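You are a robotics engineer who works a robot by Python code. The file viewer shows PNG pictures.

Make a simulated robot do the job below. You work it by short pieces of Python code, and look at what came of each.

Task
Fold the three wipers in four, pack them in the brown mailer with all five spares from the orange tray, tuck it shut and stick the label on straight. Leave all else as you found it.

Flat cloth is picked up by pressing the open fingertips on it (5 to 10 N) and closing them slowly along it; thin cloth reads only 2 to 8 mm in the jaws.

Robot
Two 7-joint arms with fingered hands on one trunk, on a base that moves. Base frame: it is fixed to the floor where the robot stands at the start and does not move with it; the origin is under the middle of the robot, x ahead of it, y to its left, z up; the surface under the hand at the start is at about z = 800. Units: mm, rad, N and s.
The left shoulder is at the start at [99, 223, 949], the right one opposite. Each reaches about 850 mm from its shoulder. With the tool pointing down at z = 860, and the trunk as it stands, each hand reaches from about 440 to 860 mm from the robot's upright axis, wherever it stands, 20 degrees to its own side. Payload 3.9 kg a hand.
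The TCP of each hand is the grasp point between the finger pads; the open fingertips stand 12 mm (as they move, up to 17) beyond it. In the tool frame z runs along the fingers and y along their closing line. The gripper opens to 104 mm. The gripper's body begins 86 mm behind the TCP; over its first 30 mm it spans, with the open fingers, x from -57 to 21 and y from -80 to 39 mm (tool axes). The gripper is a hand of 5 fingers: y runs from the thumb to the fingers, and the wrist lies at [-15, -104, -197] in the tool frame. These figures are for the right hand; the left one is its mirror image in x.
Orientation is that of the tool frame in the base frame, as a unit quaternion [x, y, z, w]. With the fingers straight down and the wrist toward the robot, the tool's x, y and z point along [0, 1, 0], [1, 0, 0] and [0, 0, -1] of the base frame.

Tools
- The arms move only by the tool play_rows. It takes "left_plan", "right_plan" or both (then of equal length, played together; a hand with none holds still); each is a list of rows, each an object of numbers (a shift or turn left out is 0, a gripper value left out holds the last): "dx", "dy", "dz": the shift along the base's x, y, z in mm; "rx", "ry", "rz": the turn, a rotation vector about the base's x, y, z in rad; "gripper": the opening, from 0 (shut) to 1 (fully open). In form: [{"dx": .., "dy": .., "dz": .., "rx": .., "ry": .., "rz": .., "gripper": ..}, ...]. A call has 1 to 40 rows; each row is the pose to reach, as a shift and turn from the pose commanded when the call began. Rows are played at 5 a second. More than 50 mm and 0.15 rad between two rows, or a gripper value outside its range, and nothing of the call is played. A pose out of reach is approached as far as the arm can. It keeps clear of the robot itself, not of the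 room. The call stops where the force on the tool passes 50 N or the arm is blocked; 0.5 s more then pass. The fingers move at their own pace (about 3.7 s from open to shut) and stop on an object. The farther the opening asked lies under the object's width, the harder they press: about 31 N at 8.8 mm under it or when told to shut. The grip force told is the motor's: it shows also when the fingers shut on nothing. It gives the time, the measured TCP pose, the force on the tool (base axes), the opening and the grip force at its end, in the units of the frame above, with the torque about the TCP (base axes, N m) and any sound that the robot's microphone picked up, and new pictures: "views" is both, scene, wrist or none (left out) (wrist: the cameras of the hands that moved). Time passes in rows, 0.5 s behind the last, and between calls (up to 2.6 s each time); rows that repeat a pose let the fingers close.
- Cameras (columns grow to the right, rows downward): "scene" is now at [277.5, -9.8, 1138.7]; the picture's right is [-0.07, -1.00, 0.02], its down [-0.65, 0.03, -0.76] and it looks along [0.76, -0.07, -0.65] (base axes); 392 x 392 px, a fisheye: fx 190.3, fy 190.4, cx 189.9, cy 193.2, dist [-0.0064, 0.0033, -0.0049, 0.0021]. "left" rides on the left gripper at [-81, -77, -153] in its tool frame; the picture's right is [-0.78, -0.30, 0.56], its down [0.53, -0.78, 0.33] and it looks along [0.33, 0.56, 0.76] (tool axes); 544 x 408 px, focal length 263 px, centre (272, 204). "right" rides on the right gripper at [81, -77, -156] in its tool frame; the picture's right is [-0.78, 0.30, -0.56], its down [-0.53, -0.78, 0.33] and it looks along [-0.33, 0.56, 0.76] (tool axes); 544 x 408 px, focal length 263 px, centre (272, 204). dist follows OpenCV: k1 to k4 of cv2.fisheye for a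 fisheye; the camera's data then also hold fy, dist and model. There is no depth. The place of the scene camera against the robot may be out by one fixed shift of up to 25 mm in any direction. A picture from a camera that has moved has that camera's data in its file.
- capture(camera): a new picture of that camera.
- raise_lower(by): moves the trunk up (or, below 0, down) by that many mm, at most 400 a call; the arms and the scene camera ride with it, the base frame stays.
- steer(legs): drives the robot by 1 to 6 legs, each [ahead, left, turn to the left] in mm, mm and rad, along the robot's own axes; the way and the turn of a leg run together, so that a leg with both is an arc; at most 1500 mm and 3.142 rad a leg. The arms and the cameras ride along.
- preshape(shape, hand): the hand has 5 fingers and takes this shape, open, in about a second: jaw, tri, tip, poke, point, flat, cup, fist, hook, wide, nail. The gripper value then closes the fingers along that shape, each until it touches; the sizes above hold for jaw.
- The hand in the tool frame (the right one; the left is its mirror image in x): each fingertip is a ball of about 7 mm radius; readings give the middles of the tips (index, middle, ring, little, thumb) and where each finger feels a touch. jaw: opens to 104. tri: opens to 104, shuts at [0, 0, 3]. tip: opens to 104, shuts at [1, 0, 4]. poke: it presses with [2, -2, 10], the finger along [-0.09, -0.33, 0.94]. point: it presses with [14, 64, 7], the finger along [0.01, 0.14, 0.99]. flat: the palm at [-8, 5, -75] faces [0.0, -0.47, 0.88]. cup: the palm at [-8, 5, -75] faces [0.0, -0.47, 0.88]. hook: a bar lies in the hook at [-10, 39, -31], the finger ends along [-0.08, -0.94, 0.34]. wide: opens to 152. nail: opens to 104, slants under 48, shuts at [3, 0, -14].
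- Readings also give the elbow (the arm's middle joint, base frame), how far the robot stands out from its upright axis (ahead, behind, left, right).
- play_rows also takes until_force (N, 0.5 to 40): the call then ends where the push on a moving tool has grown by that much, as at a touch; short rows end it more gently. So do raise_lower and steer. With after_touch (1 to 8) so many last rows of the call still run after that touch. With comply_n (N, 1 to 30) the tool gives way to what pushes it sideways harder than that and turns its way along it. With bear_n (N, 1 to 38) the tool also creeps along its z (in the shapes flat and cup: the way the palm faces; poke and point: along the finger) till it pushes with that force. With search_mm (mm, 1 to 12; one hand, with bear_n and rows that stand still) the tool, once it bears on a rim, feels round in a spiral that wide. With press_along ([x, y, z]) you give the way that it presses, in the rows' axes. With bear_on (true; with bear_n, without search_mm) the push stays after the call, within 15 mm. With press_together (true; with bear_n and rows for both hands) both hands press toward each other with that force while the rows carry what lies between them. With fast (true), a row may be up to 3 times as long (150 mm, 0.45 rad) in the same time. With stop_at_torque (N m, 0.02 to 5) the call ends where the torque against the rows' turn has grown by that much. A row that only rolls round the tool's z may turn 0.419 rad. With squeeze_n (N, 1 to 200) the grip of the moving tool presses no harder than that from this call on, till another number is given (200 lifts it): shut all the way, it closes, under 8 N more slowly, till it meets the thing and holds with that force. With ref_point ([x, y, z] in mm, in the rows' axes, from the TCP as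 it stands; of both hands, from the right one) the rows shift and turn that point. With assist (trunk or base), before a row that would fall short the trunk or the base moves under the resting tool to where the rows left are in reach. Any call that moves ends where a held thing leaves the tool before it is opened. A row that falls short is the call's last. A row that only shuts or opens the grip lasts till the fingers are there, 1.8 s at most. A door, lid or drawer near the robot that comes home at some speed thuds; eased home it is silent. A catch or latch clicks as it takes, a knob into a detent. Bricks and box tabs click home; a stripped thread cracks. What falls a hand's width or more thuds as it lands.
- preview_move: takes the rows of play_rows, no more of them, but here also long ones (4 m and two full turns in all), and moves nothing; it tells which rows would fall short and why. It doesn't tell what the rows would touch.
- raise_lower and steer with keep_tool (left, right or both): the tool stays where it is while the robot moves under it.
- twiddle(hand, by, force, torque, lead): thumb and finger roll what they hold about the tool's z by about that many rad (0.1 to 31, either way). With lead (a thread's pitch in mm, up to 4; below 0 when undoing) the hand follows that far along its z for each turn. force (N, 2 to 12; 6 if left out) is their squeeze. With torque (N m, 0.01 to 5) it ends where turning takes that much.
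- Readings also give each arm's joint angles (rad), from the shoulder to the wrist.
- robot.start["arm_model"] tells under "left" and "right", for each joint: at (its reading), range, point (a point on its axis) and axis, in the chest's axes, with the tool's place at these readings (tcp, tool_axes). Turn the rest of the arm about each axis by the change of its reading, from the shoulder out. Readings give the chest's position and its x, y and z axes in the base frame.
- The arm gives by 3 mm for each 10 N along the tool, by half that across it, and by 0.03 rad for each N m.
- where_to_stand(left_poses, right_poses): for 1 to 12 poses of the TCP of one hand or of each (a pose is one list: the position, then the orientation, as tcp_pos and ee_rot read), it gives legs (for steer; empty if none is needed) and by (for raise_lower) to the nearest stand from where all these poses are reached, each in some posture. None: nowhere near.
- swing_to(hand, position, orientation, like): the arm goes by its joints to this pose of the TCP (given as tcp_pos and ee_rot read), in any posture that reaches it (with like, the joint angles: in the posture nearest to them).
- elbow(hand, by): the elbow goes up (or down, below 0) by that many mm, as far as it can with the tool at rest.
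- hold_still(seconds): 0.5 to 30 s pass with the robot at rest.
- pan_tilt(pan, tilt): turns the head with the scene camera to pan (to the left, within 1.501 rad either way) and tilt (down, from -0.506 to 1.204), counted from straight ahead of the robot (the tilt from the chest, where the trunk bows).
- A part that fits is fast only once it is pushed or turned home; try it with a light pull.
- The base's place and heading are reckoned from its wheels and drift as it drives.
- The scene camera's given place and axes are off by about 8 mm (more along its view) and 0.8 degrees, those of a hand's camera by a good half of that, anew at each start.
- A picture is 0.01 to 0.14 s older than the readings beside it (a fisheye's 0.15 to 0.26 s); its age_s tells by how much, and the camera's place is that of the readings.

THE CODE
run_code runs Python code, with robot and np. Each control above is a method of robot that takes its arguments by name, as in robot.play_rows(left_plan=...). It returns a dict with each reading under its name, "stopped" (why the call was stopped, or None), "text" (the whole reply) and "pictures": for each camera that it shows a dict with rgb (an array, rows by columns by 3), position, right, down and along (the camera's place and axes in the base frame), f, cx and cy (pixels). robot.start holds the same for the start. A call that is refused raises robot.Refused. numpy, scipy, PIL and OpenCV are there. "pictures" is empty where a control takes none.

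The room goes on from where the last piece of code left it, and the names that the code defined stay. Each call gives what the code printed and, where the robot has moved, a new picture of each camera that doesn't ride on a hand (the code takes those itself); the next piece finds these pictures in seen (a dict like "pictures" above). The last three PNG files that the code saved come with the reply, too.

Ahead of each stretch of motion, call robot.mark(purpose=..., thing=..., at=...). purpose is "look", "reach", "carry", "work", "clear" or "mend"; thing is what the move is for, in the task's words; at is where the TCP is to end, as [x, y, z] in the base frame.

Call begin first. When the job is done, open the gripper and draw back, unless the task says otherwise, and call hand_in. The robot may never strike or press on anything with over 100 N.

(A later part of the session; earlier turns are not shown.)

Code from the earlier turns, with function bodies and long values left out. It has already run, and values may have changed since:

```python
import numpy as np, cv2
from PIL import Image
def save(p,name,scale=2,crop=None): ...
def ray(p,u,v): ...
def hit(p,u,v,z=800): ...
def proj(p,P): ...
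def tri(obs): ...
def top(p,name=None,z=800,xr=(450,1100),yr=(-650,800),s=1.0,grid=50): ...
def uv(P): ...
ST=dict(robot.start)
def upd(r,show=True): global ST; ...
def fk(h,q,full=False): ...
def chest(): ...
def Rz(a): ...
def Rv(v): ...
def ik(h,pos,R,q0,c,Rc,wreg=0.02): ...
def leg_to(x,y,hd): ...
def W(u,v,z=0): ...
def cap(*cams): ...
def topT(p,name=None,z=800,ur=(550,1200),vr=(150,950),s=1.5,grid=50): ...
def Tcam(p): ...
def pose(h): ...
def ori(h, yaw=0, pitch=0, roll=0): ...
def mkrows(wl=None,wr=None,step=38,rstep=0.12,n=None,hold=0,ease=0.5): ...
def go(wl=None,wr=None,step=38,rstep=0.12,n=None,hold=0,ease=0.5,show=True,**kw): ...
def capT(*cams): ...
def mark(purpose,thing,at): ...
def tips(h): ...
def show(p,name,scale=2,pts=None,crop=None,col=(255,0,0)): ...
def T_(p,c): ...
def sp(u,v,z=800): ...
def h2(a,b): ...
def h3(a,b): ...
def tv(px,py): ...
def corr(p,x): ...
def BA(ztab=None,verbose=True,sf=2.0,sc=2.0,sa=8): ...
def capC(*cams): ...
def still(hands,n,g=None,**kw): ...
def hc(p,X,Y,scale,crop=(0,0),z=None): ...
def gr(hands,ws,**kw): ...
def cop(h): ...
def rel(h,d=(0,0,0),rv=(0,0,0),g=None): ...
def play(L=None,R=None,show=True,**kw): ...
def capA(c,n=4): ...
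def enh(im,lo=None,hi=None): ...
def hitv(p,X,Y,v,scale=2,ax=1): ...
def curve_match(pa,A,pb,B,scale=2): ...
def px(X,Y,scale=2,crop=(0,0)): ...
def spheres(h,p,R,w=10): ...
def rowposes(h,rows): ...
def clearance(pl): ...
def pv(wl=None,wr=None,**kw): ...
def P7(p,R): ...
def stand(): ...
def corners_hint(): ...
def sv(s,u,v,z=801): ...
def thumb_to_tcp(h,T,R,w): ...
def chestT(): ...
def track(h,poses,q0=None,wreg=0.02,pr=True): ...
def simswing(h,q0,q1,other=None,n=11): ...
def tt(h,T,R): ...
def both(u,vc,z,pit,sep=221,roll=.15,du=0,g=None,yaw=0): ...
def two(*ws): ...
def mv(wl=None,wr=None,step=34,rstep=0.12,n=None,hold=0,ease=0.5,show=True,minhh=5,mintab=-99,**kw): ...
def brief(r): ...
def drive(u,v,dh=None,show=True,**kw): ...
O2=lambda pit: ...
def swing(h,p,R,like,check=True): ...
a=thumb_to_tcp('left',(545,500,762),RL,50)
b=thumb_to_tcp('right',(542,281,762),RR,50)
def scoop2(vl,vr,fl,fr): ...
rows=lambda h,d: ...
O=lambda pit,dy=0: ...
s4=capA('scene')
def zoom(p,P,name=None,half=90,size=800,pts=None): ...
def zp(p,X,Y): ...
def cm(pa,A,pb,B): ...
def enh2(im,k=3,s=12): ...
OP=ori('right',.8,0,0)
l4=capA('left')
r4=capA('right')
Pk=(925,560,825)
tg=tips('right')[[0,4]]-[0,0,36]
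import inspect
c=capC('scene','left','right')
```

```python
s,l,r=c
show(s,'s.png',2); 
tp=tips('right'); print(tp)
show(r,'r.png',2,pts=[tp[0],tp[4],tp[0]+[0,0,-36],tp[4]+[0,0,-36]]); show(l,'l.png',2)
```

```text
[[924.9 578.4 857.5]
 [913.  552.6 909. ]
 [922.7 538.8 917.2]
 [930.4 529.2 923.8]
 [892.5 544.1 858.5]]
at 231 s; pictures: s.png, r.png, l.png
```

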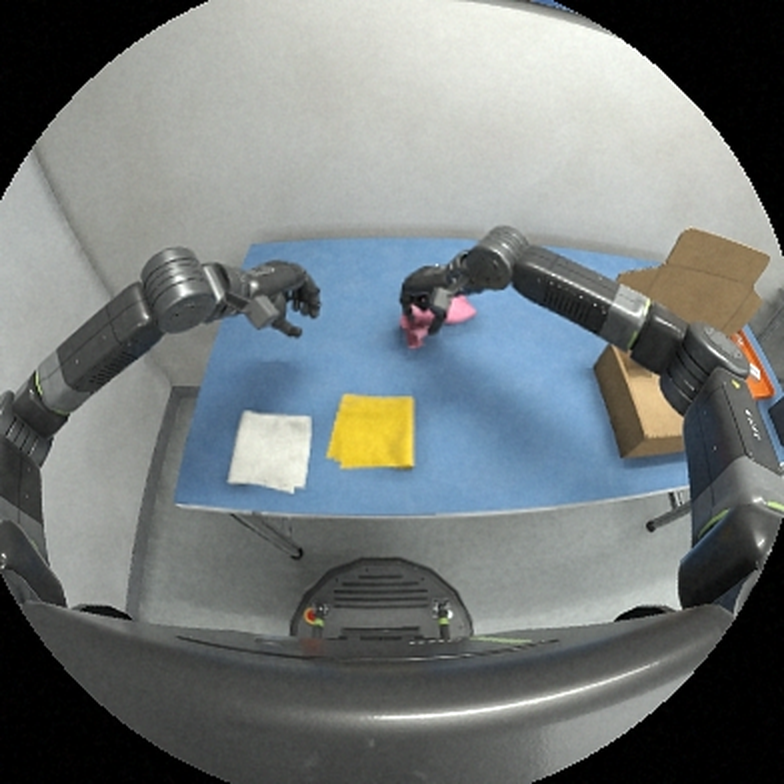

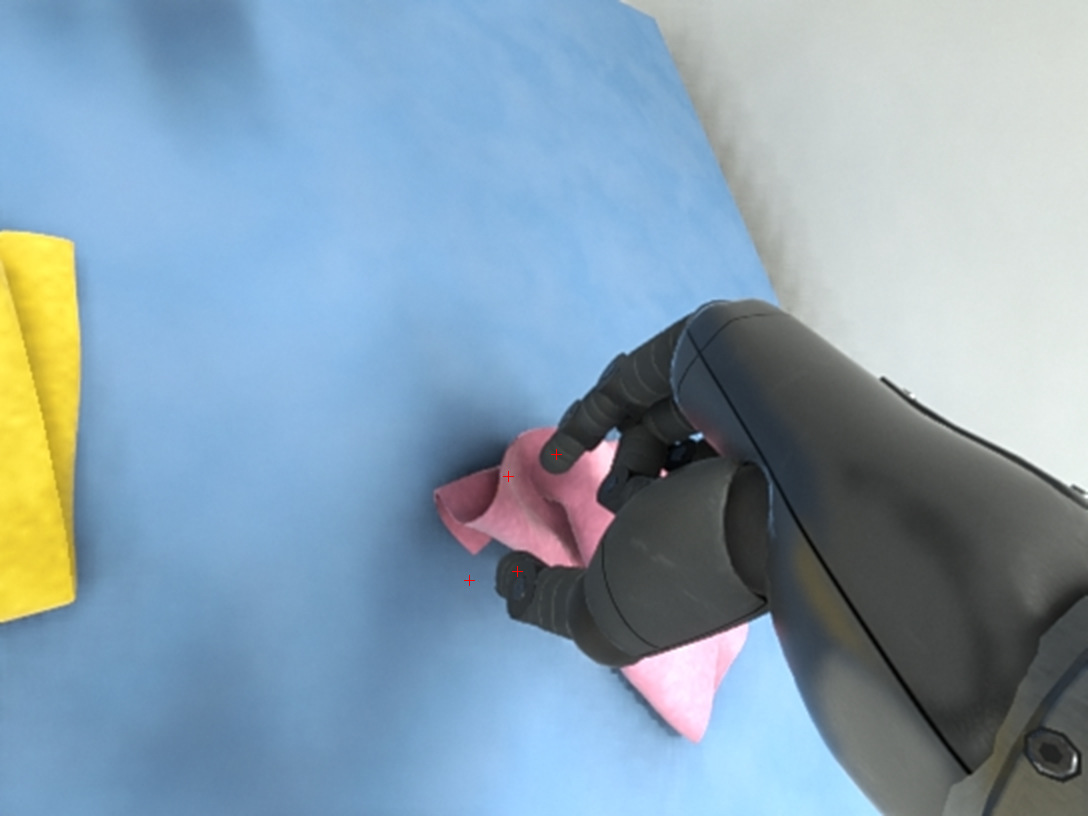

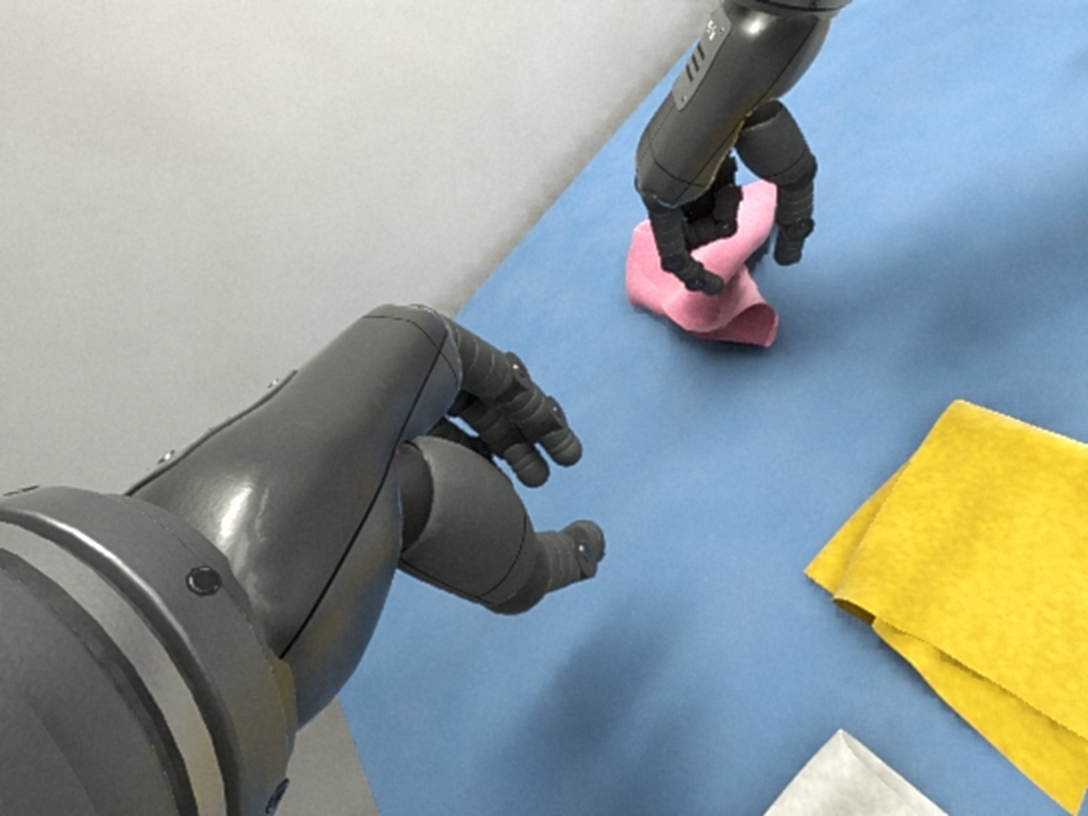

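```python
OP=ori('right',.8,0,0)
mark('reach','pink wiper',(911,561,825))
r=mv(None,[((911,561,825),OP,32)],step=14,hold=0)
r=still(['right'],6,g=0)
s,l,r=capC('scene','left','right')
print(tips('right'))
show(r,'r.png',3,crop=(170,160,420,400)); show(l,'l.png',4,crop=(280,40,450,220))
```

```text
3 rows hand-hand (149, 2, 9, 0)  table (np.float64(12.8), 2, 'right', 16)
t=232.2 stopped=None
 L uvz[833.2 748.3 950.1] z^[0.12, -0.18, -0.98] y^[0.86, -0.47, 0.2] F[ 0.2  0.2 -0.1] w=22.4 g=0.1 q=[1.1, 0.8, -1.1, 2.0, 0.9, -1.0, 0.7]
 R uvz[910.5 561.3 825.3] z^[0.0, 0.0, -1.0] y^[0.7, 0.72, 0.0] F[0. 0. 0.] w=31.6 g=0.0 q=[1.2, 0.6, -1.4, 1.4, 1.2, -0.8, 0.1]
t=235.6 stopped=None
 L uvz[833.2 748.4 950. ] z^[0.12, -0.18, -0.98] y^[0.86, -0.47, 0.2] F[-0.   0.2  0.1] w=22.4 g=0.1 q=[1.1, 0.8, -1.1, 2.0, 0.9, -1.0, 0.7]
 R uvz[910.5 561.2 825.4] z^[0.0, 0.0, -1.0] y^[0.7, 0.72, 0.0] F[-0.2 -0.3  0.2] w=0.0 g=31.4 q=[1.2, 0.6, -1.4, 1.4, 1.2, -0.8, 0.1]
  > left_mean force: [0.1, 0.25, 0.02]
  > right_mean force: [-0.09, -0.09, 0.08]
[[913.9 566.2 820.7]
 [914.9 552.6 883.8]
 [925.9 540.4 892.2]
 [932.9 531.1 895.1]
 [905.8 555.7 821.2]]
at 236 s; pictures: scene, r.png, l.png
```

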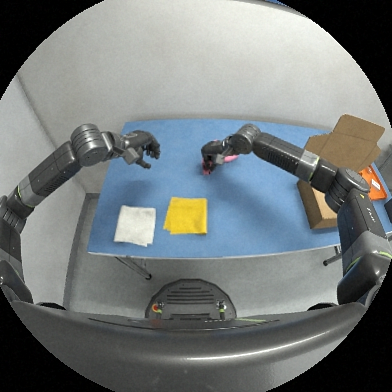

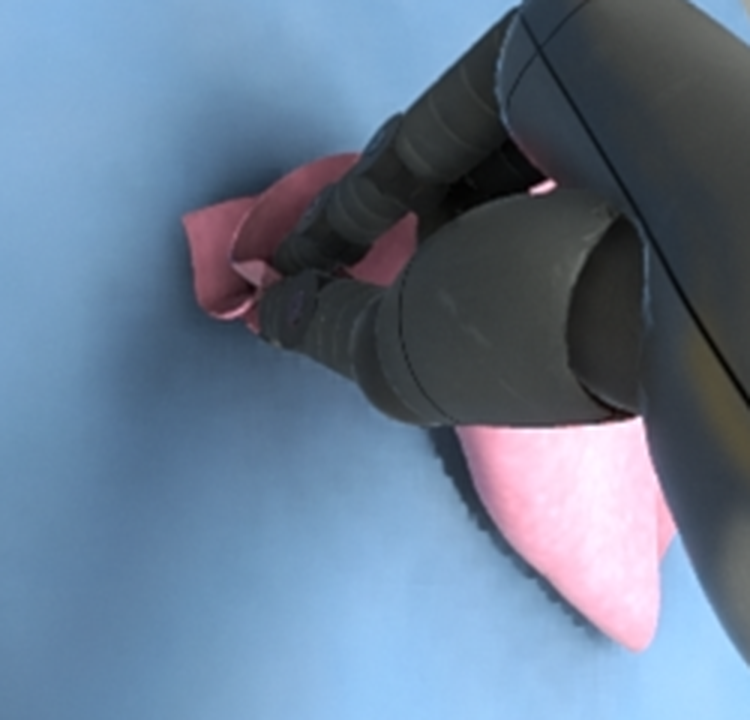

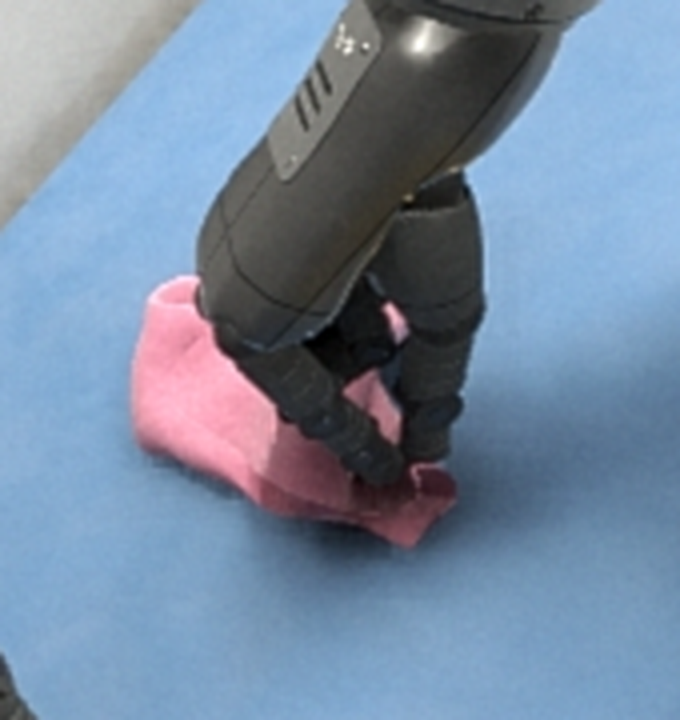

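```python
R2=ori('right',.8,.45,0)
w=[((905,561,900),OP,0),((865,560,1085),R2,0)]
pv(None,w)
mark('carry','pink wiper',(865,560,1085))
r=mv(None,w,step=30)
s,l,r=capC('scene','left','right')
show(s,'s.png',4,crop=(110,60,310,260));show(r,'r.png',2); show(l,'l.png',2)
```

```text
8 rows: every row is in reach || hand-hand (143, 2, 9, 7)  table (np.float64(35.4), 0, 'right', 16)
10 rows hand-hand (143, 3, 9, 7)  table (np.float64(30.1), 0, 'right', 16)
t=239.8 stopped=None
 L uvz[833.  747.9 950.2] z^[0.12, -0.18, -0.98] y^[0.86, -0.47, 0.2] F[0.2 0.1 0.1] w=22.4 g=0.0 q=[1.1, 0.8, -1.1, 2.0, 0.9, -1.0, 0.7]
 R uvz[ 864.7  559.3 1085.3] z^[0.3, 0.31, -0.9] y^[0.62, 0.65, 0.43] F[0.9 0.5 0. ] w=0.0 g=31.3 q=[1.4, 0.9, -1.2, 2.0, 1.2, -0.8, 0.3]
at 240 s; pictures: scene, s.png, r.png, l.png
```

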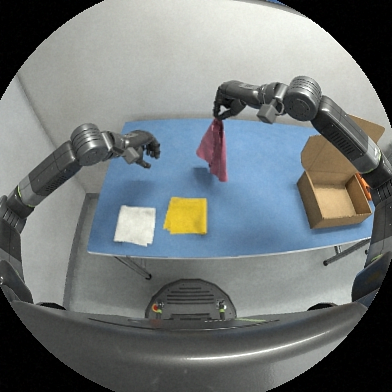

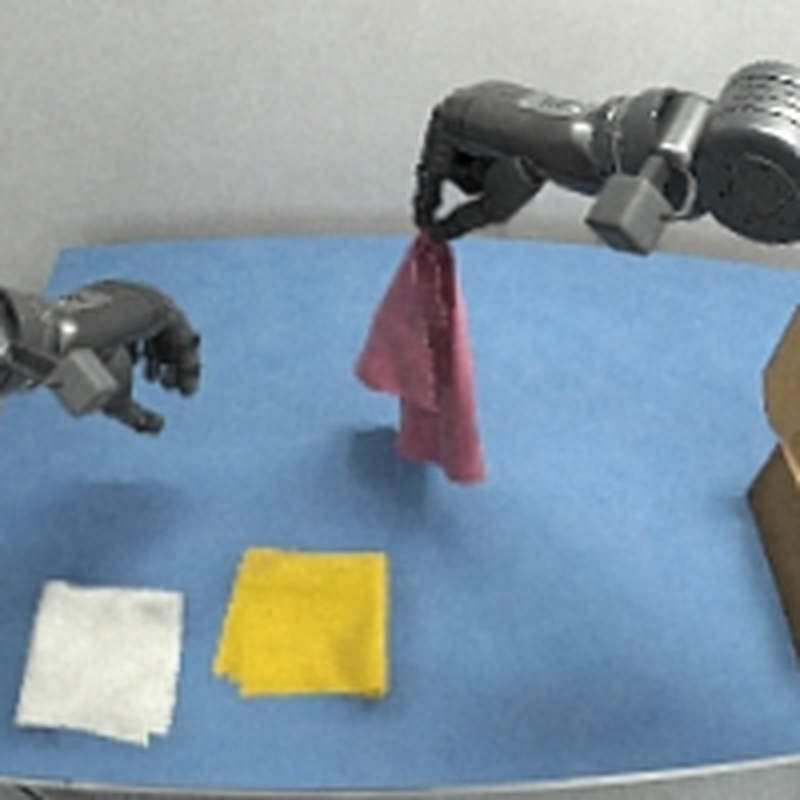

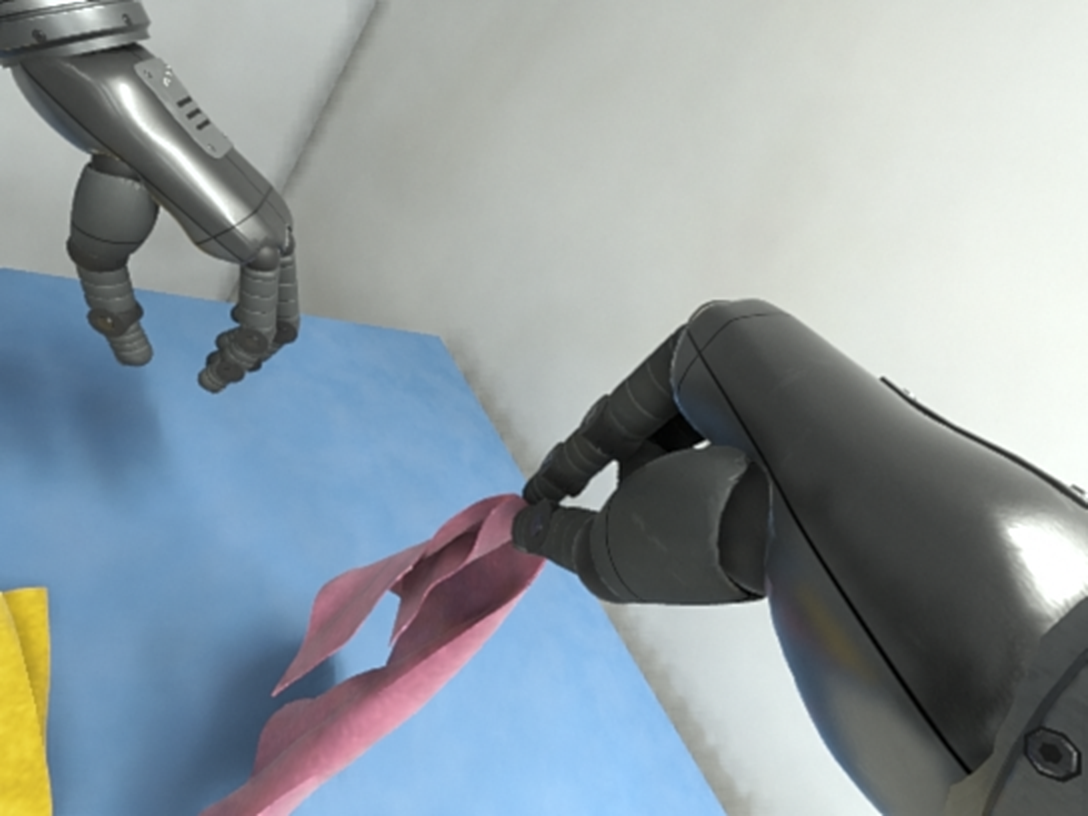

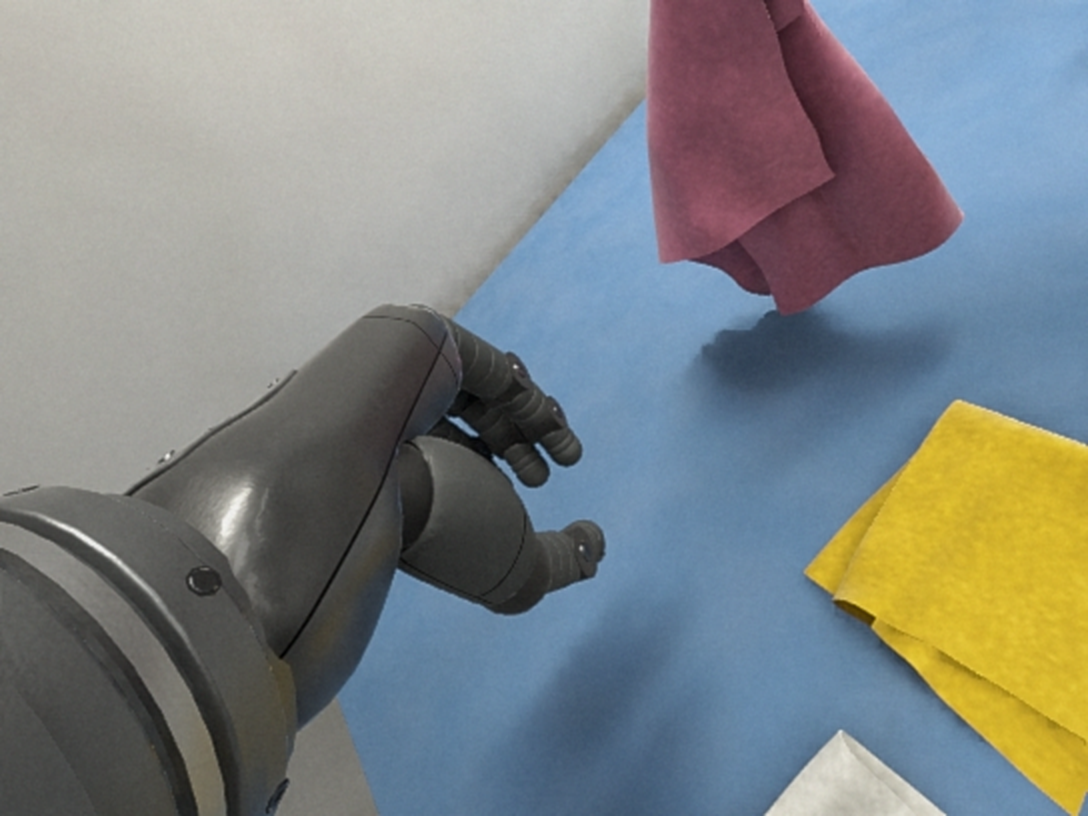

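```python
s,l,r=capC('scene','left','right')
print(tri([(l,833/2,177/2),(r,273/2,695/2)]))
print(tri([(l,833/2,177/2),(s,110+438/4,60+410/4)]))
A=tri([(l,833/2,177/2),(r,273/2,695/2)])[0]
zl=zoom(l,A+[0,0,20],'zl.png',half=110); zr=zoom(r,A+[0,0,70],'zr.png',half=130); zs=zoom(capA('scene',4),A+[0,0,50],'zs.png',half=170)
```

```text
(array([832.8, 565.2, 937.4]), [2.500974377607007, 2.5009364817965514])
(array([853.4, 539.8, 913.8]), [1.1764314898319816, 1.1764576408074796])
at 244 s; pictures: zl.png, zr.png, zs.png
```

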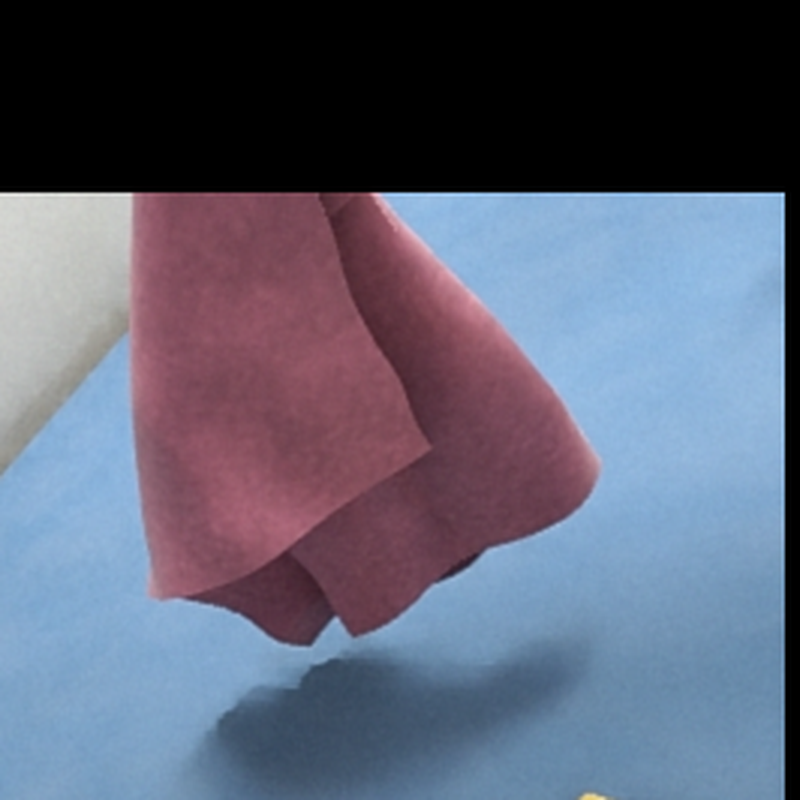

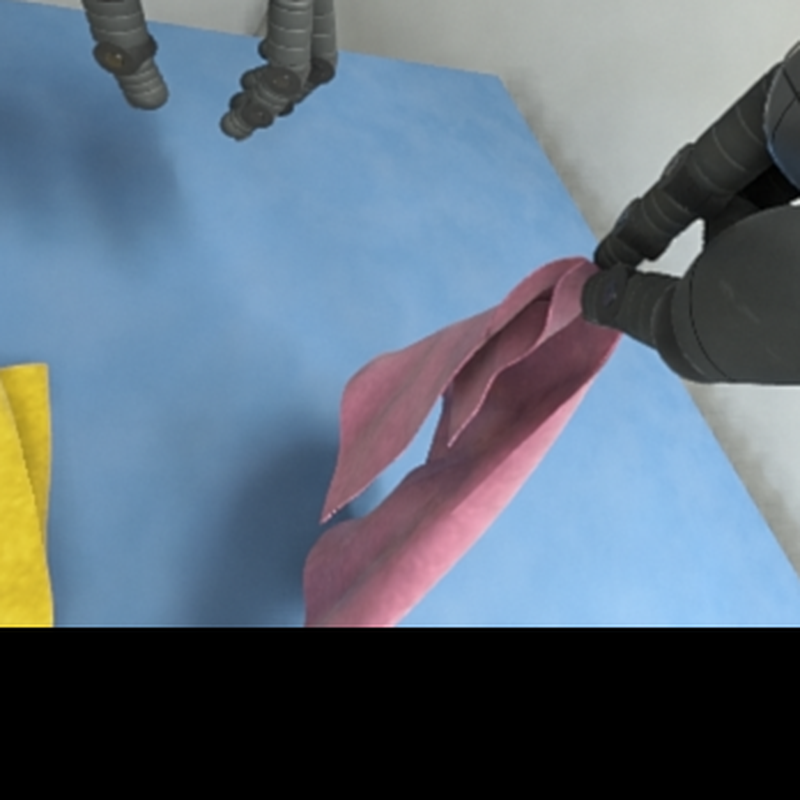

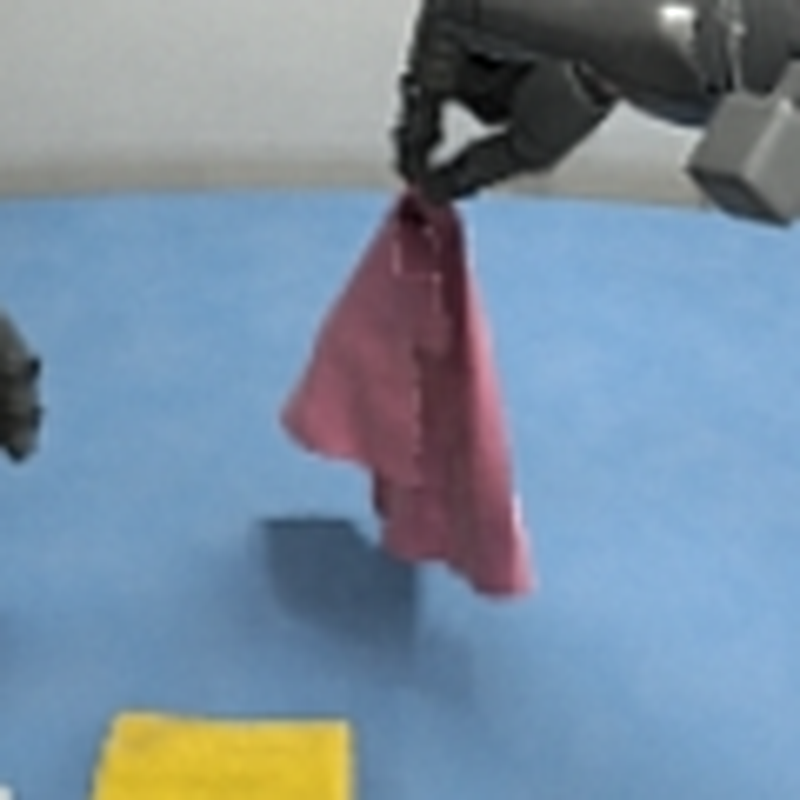

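```python
a=zp(zl,431,449); b=zp(zr,322,523); c=zp(zs,417,487)
print(a[1:] if isinstance(a,tuple) else a)
print(tri([a,b]),tri([a,c]),tri([b,c]),tri([a,b,c]))
print('hem vertex',tri([zp(zl,150,596),zp(zr,346,385)]),tri([zp(zl,150,596),zp(zs,283,420)]))
print('cornerB',tri([zp(zl,332,220),zp(zr,449,447)]),tri([zp(zr,449,447),zp(zs,425,355)]))
print(cm(zl,[(431,449),(410,410),(400,378),(378,340),(352,295),(338,245),(325,200)],zr,[(322,523),(360,492),(400,455),(430,415),(447,380),(470,355),(490,335)]))
print(cm(zl,[(431,449),(380,478),(330,516),(295,545),(250,578),(200,594),(150,596)],zr,[(322,523),(331,485),(338,450),(341,410),(346,385),(370,362)]))
```

```text
Traceback (most recent call last):
  File "code81", line 1, in <module>
    a=zp(zl,431,449); b=zp(zr,322,523); c=zp(zs,417,487)
  File "code73", line 13, in zp
    def zp(p,X,Y): return (p,*px(X,Y,*p['zoom']))
                                      ~^^^^^^^^
IndexError: only integers, slices (`:`), ellipsis (`...`), numpy.newaxis (`None`) and integer or boolean arrays are valid indices
at 244 s; pictures: none, as the robot has not moved
```

```python
s=capA('scene',4); zoom(s,A+[0,0,50],None,half=170)
a=zp(l,431,449); b=zp(r,322,523); c=zp(s,417,487)
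print(tri([a,b]),tri([a,c]),tri([b,c]),tri([a,b,c]))
print('hem vertex',tri([zp(l,150,596),zp(r,346,385)]),tri([zp(l,150,596),zp(s,283,420)]))
print('cornerB',tri([zp(l,332,220),zp(r,449,447)]),tri([zp(r,449,447),zp(s,425,355)]))
print(cm(l,[(431,449),(410,410),(400,378),(378,340),(352,295),(338,245),(325,200)],r,[(322,523),(360,492),(400,455),(430,415),(447,380),(470,355),(490,335)]))
print(cm(l,[(431,449),(380,478),(330,516),(295,545),(250,578),(200,594),(150,596)],r,[(322,523),(331,485),(338,450),(341,410),(346,385),(370,362)]))
```

```text
(array([834.8, 552.5, 930.7]), [0.5802953367325282, 0.5799235817709266]) (array([833.8, 554.8, 933.1]), [0.0758539005504008, 0.07655426090708628]) (array([835.4, 553.5, 930.1]), [1.291967093236888, 1.292136080943339]) (array([834.7, 553.4, 931.4]), [0.29013077085183475, 1.3142401374107822, 1.3170733595398336])
hem vertex (array([887.1, 613.8, 915. ]), [15.837028373459193, 15.83765354334924]) (array([904.5, 613.8, 912.6]), [4.413154357002253, 4.413156511388054])
cornerB (array([851.6, 548.2, 998.1]), [2.756897660786724, 2.7569088037308056]) (array([859.7, 551.6, 986.9]), [3.7084904830927052, 3.7084153978520193])
(431, 449) [([325.0, 520.0], [835.0, 553.0, 931.0])]
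(410, 410) [([350.0, 500.0], [839.0, 553.0, 945.0])]
(400, 378) [([360.0, 492.0], [839.0, 553.0, 955.0]), ([365.0, 487.0], [840.0, 553.0, 956.0])]
(378, 340) [([388.0, 466.0], [843.0, 555.0, 969.0])]
(352, 295) [([412.0, 438.0], [846.0, 557.0, 984.0])]
(338, 245) [([430.0, 415.0], [846.0, 559.0, 999.0]), ([430.0, 415.0], [846.0, 559.0, 999.0])]
(325, 200) [([441.0, 393.0], [844.0, 562.0, 1011.0])]
None
(431, 449) [([323.0, 518.0], [835.0, 554.0, 932.0])]
(380, 478) [([331.0, 485.0], [843.0, 564.0, 930.0]), ([333.0, 475.0], [843.0, 567.0, 932.0])]
(330, 516) [([339.0, 437.0], [852.0, 580.0, 929.0])]
(295, 545) [([341.0, 410.0], [858.0, 591.0, 927.0]), ([341.0, 410.0], [858.0, 591.0, 927.0])]
(250, 578) [([346.0, 385.0], [867.0, 603.0, 922.0]), ([349.0, 382.0], [868.0, 604.0, 922.0])]
(200, 594) [([370.0, 362.0], [884.0, 611.0, 919.0])]
(150, 596) []
None
at 247 s; pictures: none, as the robot has not moved
```

```python
cm(l,[(292,550),(315,572),(335,608),(355,636),(395,618),(430,585),(490,547),(530,535),(570,512),(600,465)],r,[(447,400),(438,430),(427,465),(395,490),(365,515),(330,530),(310,552),(305,580),(305,625)])
print()
cm(l,[(292,550),(315,572),(335,608),(355,636),(395,618),(430,585),(490,547),(530,535),(570,512),(600,465)],s,[(372,470),(375,510),(390,555),(440,562),(470,590),(500,597),(532,590),(520,500),(495,380),(460,220)])
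show(r,'r.png',2)
print(pose('right'))
```

```text
(292, 550) [([399.0, 487.0], [894.0, 557.0, 885.0]), ([395.0, 490.0], [893.0, 557.0, 885.0])]
(315, 572) [([378.0, 505.0], [888.0, 556.0, 873.0])]
(335, 608) [([352.0, 521.0], [883.0, 557.0, 854.0])]
(355, 636) [([330.0, 530.0], [877.0, 559.0, 842.0]), ([326.0, 535.0], [876.0, 558.0, 841.0])]
(395, 618) [([310.0, 552.0], [861.0, 553.0, 851.0]), ([309.0, 560.0], [862.0, 551.0, 847.0])]
(430, 585) [([305.0, 580.0], [852.0, 543.0, 860.0]), ([305.0, 589.0], [853.0, 540.0, 856.0])]
(490, 547) []
(530, 535) []
(570, 512) []
(600, 465) []

(292, 550) [([515.0, 475.0], [992.0, 460.0, 773.0])]
(315, 572) [([373.0, 487.0], [876.0, 568.0, 888.0]), ([520.0, 504.0], [988.0, 453.0, 749.0])]
(335, 608) [([378.0, 518.0], [876.0, 564.0, 864.0]), ([526.0, 545.0], [994.0, 440.0, 701.0])]
(355, 636) [([387.0, 546.0], [877.0, 557.0, 840.0]), ([530.0, 579.0], [995.0, 430.0, 662.0])]
(395, 618) [([390.0, 555.0], [855.0, 559.0, 858.0]), ([392.0, 555.0], [857.0, 558.0, 856.0]), ([448.0, 569.0], [888.0, 519.0, 806.0]), ([532.0, 590.0], [950.0, 443.0, 707.0]), ([532.0, 590.0], [950.0, 443.0, 707.0])]
(430, 585) [([389.0, 551.0], [836.0, 564.0, 885.0]), ([425.0, 560.0], [852.0, 541.0, 858.0]), ([442.0, 564.0], [861.0, 530.0, 844.0]), ([532.0, 586.0], [913.0, 458.0, 759.0])]
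(490, 547) [([390.0, 555.0], [813.0, 567.0, 909.0]), ([390.0, 555.0], [813.0, 567.0, 909.0]), ([450.0, 571.0], [834.0, 532.0, 871.0]), ([529.0, 591.0], [870.0, 475.0, 810.0]), ([532.0, 590.0], [871.0, 473.0, 808.0])]
(530, 535) [([465.0, 585.0], [825.0, 525.0, 872.0]), ([500.0, 597.0], [837.0, 502.0, 847.0]), ([504.0, 596.0], [839.0, 499.0, 845.0])]
(570, 512) [([470.0, 590.0], [812.0, 526.0, 884.0]), ([470.0, 590.0], [812.0, 526.0, 884.0]), ([500.0, 597.0], [822.0, 507.0, 866.0])]
(600, 465) [([390.0, 555.0], [782.0, 573.0, 946.0]), ([390.0, 555.0], [782.0, 573.0, 946.0]), ([452.0, 574.0], [797.0, 540.0, 916.0]), ([525.0, 591.0], [817.0, 497.0, 877.0]), ([532.0, 590.0], [820.0, 493.0, 874.0])]
(array([ 864.7,  559.3, 1085.3]), array([[-0.7,  0.6,  0.3],
       [ 0.7,  0.6,  0.3],
       [-0. ,  0.4, -0.9]]))
at 247 s; pictures: r.png
```

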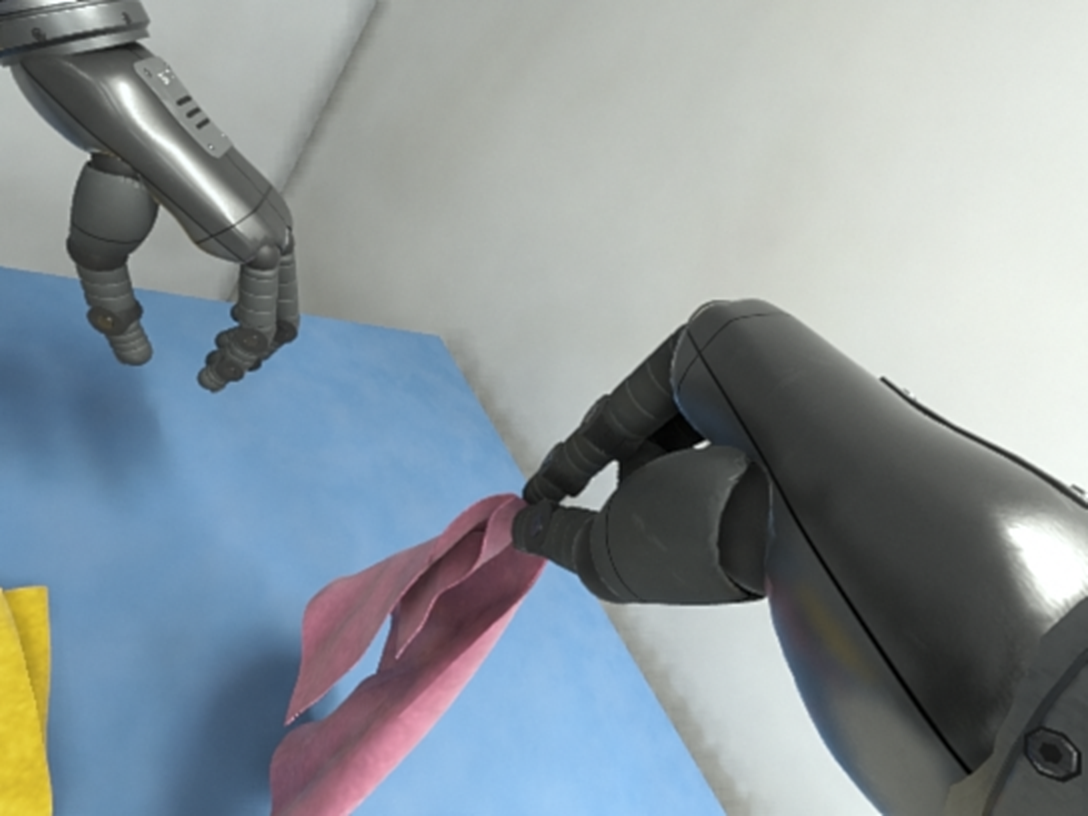

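```python
def shake(h,a,down=0.0,tilt=0.0):
    # handshake orientation: fingers along heading a (left +), index on top; down: fingers pitched downward
    z=np.array([np.cos(a)*np.cos(down),np.sin(a)*np.cos(down),-np.sin(down)])
    y=np.array([-np.sin(a),np.cos(a),0.0])*(1 if h=='left' else -1)
    if tilt:
        up=np.cross(z,np.array([-np.sin(a),np.cos(a),0.0])); y=np.cos(tilt)*y+np.sin(tilt)*up
    x=np.cross(y,z); return np.stack([x,y,z],1)
print(type(ori('left',0,0,0)),ori('left',0,0,0))
A0=np.array([834.7,553.4,931.4])-pose('right')[0]
for (yw,pr,aa,dn) in [(-.2,(860,560,1100),-.45,.2),(0,(860,560,1100),-.3,.2),(-.2,(880,600,1100),-.45,.2),(-.4,(880,560,1100),-.65,.2)]:
    d=yw-.8; Rz=np.array([[np.cos(d),-np.sin(d),0],[np.sin(d),np.cos(d),0],[0,0,1]])
    Ae=np.array(pr)+Rz@A0
    RLh=shake('left',aa,dn)
    pl=Ae+[0,0,12]-RLh[:,2]*55
    print(yw,Ae.round(),pl.round())
    pv([((790,690,955),shake('left',aa-.2,.7,.6),30),(pl,RLh,30),(pl+RLh[:,2]*65,RLh,30)],[((np.array(pr)+pose('right')[0])/2,ori('right',(yw+.8)/2,.45,0),0),(pr,ori('right',yw,.45,0),0),(pr,ori('right',yw,.45,0),0)])
```

```text
<class 'numpy.ndarray'> [[ 0.  1.  0.]
 [ 1.  0.  0.]
 [ 0.  0. -1.]]
-0.2 [839. 582. 946.] [790. 605. 969.]
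Traceback (most recent call last):
  File "code84", line 16, in <module>
    pv([((790,690,955),shake('left',aa-.2,.7,.6),30),(pl,RLh,30),(pl+RLh[:,2]*65,RLh,30)],[((np.array(pr)+pose('right')[0])/2,ori('right',(yw+.8)/2,.45,0),0),(pr,ori('right',yw,.45,0),0),(pr,ori('right',yw,.45,0),0)])
                                                                                                                              ~~~^^^^^^^^^^^^^^^^^^^^^^^^^
  File "code8", line 14, in ori
    return Rz(-s*yaw)@Rv([0,-pitch,0])@Rv([-s*roll,0,0])@R_DOWN
           ~~^^^^^^^^
TypeError: 'numpy.ndarray' object is not callable
at 247 s; pictures: none, as the robot has not moved
```

```python
Rz=lambda a: Rv([0,0,a])
import types
def names(co):
    o=set(co.co_names)
    for k in co.co_consts:
        if isinstance(k,types.CodeType): o|=names(k)
    return o
used=set()
for k,f in list(globals().items()):
    if isinstance(f,types.FunctionType): used|=names(f.__code__)
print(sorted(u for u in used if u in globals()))
print(ori('right',.8,0,0)-OP)
for (yw,pr_,aa,dn) in [(-.2,(860,560,1100),-.45,.2),(0,(860,560,1100),-.3,.2),(-.2,(880,600,1100),-.45,.2),(-.4,(880,560,1100),-.65,.2)]:
    Ae=np.array(pr_)+Rz(yw-.8)@A0
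    RLh=shake('left',aa,dn)
    pl=Ae+[0,0,12]-RLh[:,2]*55
    print(yw,Ae.round(),pl.round())
    pv([((790,690,955),shake('left',aa-.2,.7,.6),30),(pl,RLh,30),(pl+RLh[:,2]*65,RLh,30)],[((np.array(pr_)+pose('right')[0])/2,ori('right',(yw+.8)/2,.45,0),0),(pr_,ori('right',yw,.45,0),0),(pr_,ori('right',yw,.45,0),0)])
```

```text
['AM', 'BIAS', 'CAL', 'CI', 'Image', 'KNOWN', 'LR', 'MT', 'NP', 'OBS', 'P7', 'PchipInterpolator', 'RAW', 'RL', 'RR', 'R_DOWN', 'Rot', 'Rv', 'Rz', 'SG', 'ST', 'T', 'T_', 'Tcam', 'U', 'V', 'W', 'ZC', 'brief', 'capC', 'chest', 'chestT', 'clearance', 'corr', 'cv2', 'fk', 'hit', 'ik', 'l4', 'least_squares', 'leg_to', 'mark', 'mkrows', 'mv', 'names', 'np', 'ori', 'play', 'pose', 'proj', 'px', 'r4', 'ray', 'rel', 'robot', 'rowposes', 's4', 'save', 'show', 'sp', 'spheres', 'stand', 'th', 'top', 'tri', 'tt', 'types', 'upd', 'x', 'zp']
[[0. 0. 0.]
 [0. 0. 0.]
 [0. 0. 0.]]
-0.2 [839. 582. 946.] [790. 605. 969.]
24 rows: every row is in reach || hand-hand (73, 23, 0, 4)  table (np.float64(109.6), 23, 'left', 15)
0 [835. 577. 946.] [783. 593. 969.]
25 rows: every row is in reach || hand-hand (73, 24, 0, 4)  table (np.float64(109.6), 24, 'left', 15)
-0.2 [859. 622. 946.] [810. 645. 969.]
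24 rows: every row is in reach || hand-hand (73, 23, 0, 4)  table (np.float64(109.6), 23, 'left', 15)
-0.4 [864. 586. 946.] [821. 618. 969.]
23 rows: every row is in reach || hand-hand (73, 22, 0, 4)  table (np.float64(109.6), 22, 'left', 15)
at 250 s; pictures: scene
```

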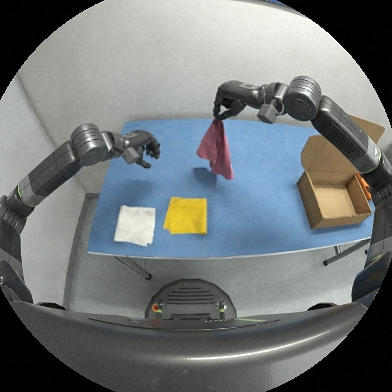

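```python
yw=-.2; pr_=np.array([865,562,1100.]); Ae=pr_+Rz(yw-.8)@A0
RLh=shake('left',-.45,.2); pl=Ae+[0,0,12]-RLh[:,2]*72
mark('reach','pink wiper corner',pl)
r_=mv([((790,690,962),shake('left',-.65,.7,.6),30),(pl,RLh,30)],[((pr_+pose('right')[0])/2,ori('right',(yw+.8)/2,.45,0),0),(pr_,ori('right',yw,.45,0),0)],rstep=.11)
s,l,r=capC('scene','left','right')
show(s,'s.png',4,crop=(110,60,310,260));show(r,'r.png',2); show(l,'l.png',2)
```

```text
19 rows hand-hand (80, 18, 0, 3)  table (np.float64(125.9), 18, 'left', 15)
t=254.6 stopped=None
 L uvz[780.  614.3 972.4] z^[0.88, -0.42, -0.2] y^[0.43, 0.9, -0.0] F[0.5 1.  0.3] w=29.4 g=0.1 q=[0.2, -0.0, -1.0, 2.0, -1.1, -1.5, 2.4]
 R uvz[ 865.6  561.4 1099.6] z^[0.43, -0.08, -0.9] y^[0.88, -0.18, 0.44] F[-0.   0.3 -0.8] w=0.0 g=31.0 q=[1.5, 0.5, -1.3, 2.0, 0.5, -1.9, 1.4]
at 255 s; pictures: scene, s.png, r.png, l.png
```

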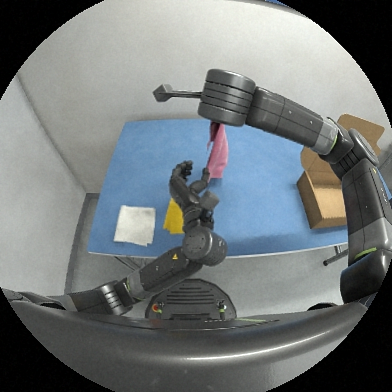

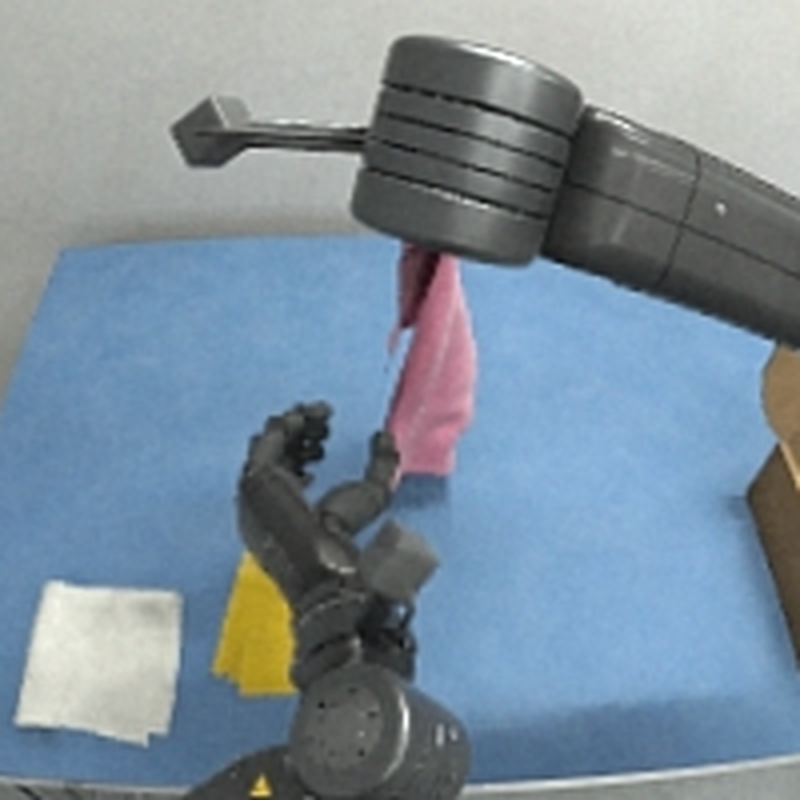

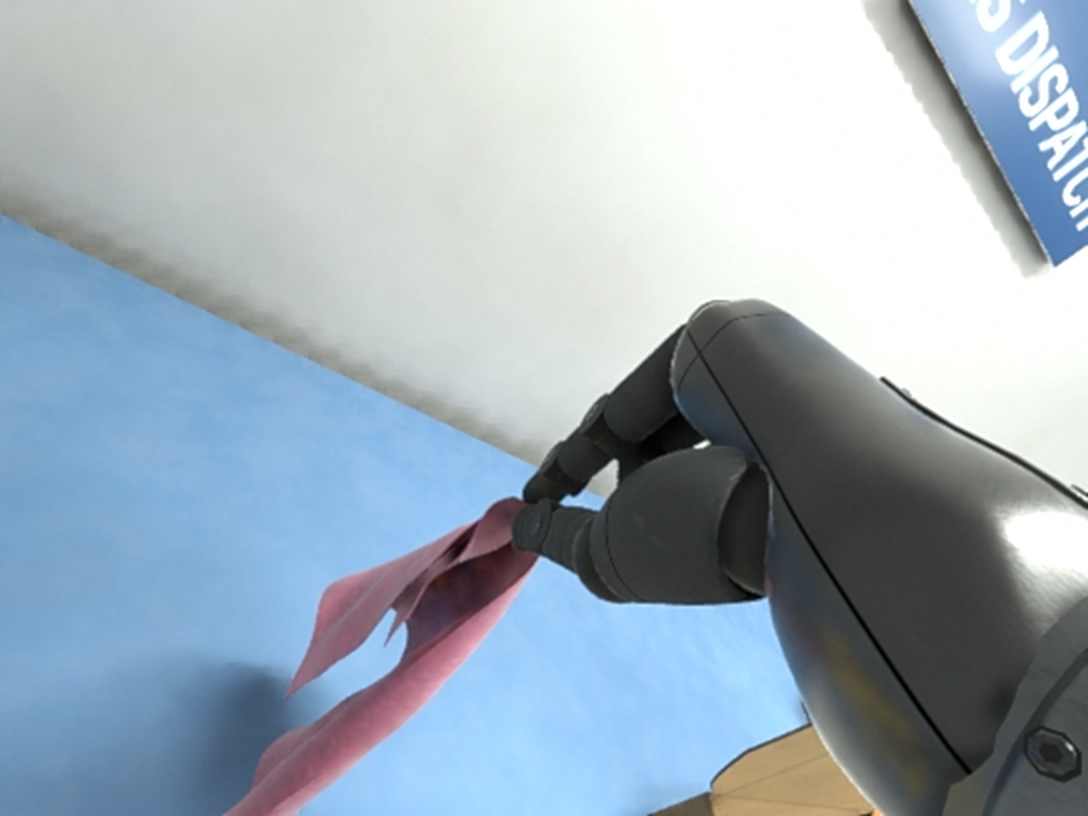

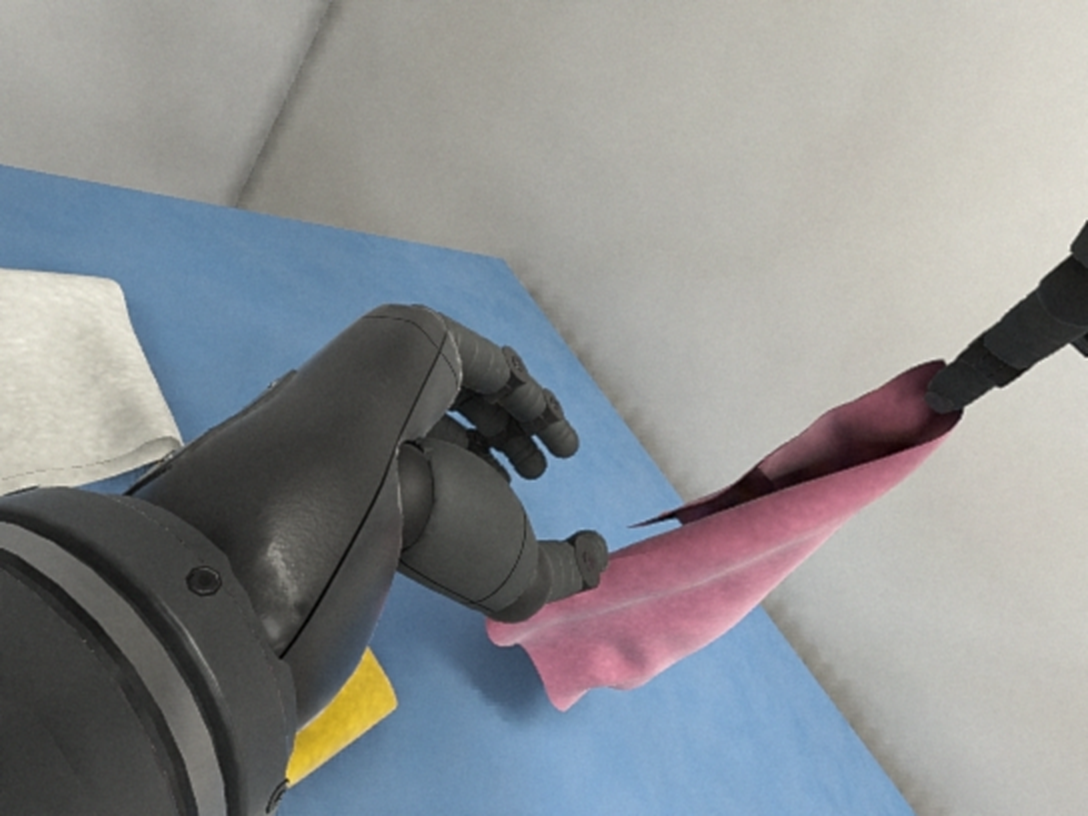

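```python
s,l,r=capC('scene','left','right')
zoom(l,Ae+[0,0,30],'zl.png',half=110,pts=[Ae]); zoom(r,Ae+[0,0,70],'zr.png',half=130,pts=[Ae]); zoom(s,Ae+[0,0,50],'zs.png',half=120,pts=[Ae])
print(Ae)
```

```text
[843.8 584.  946.1]
at 255 s; pictures: zl.png, zr.png, zs.png
```

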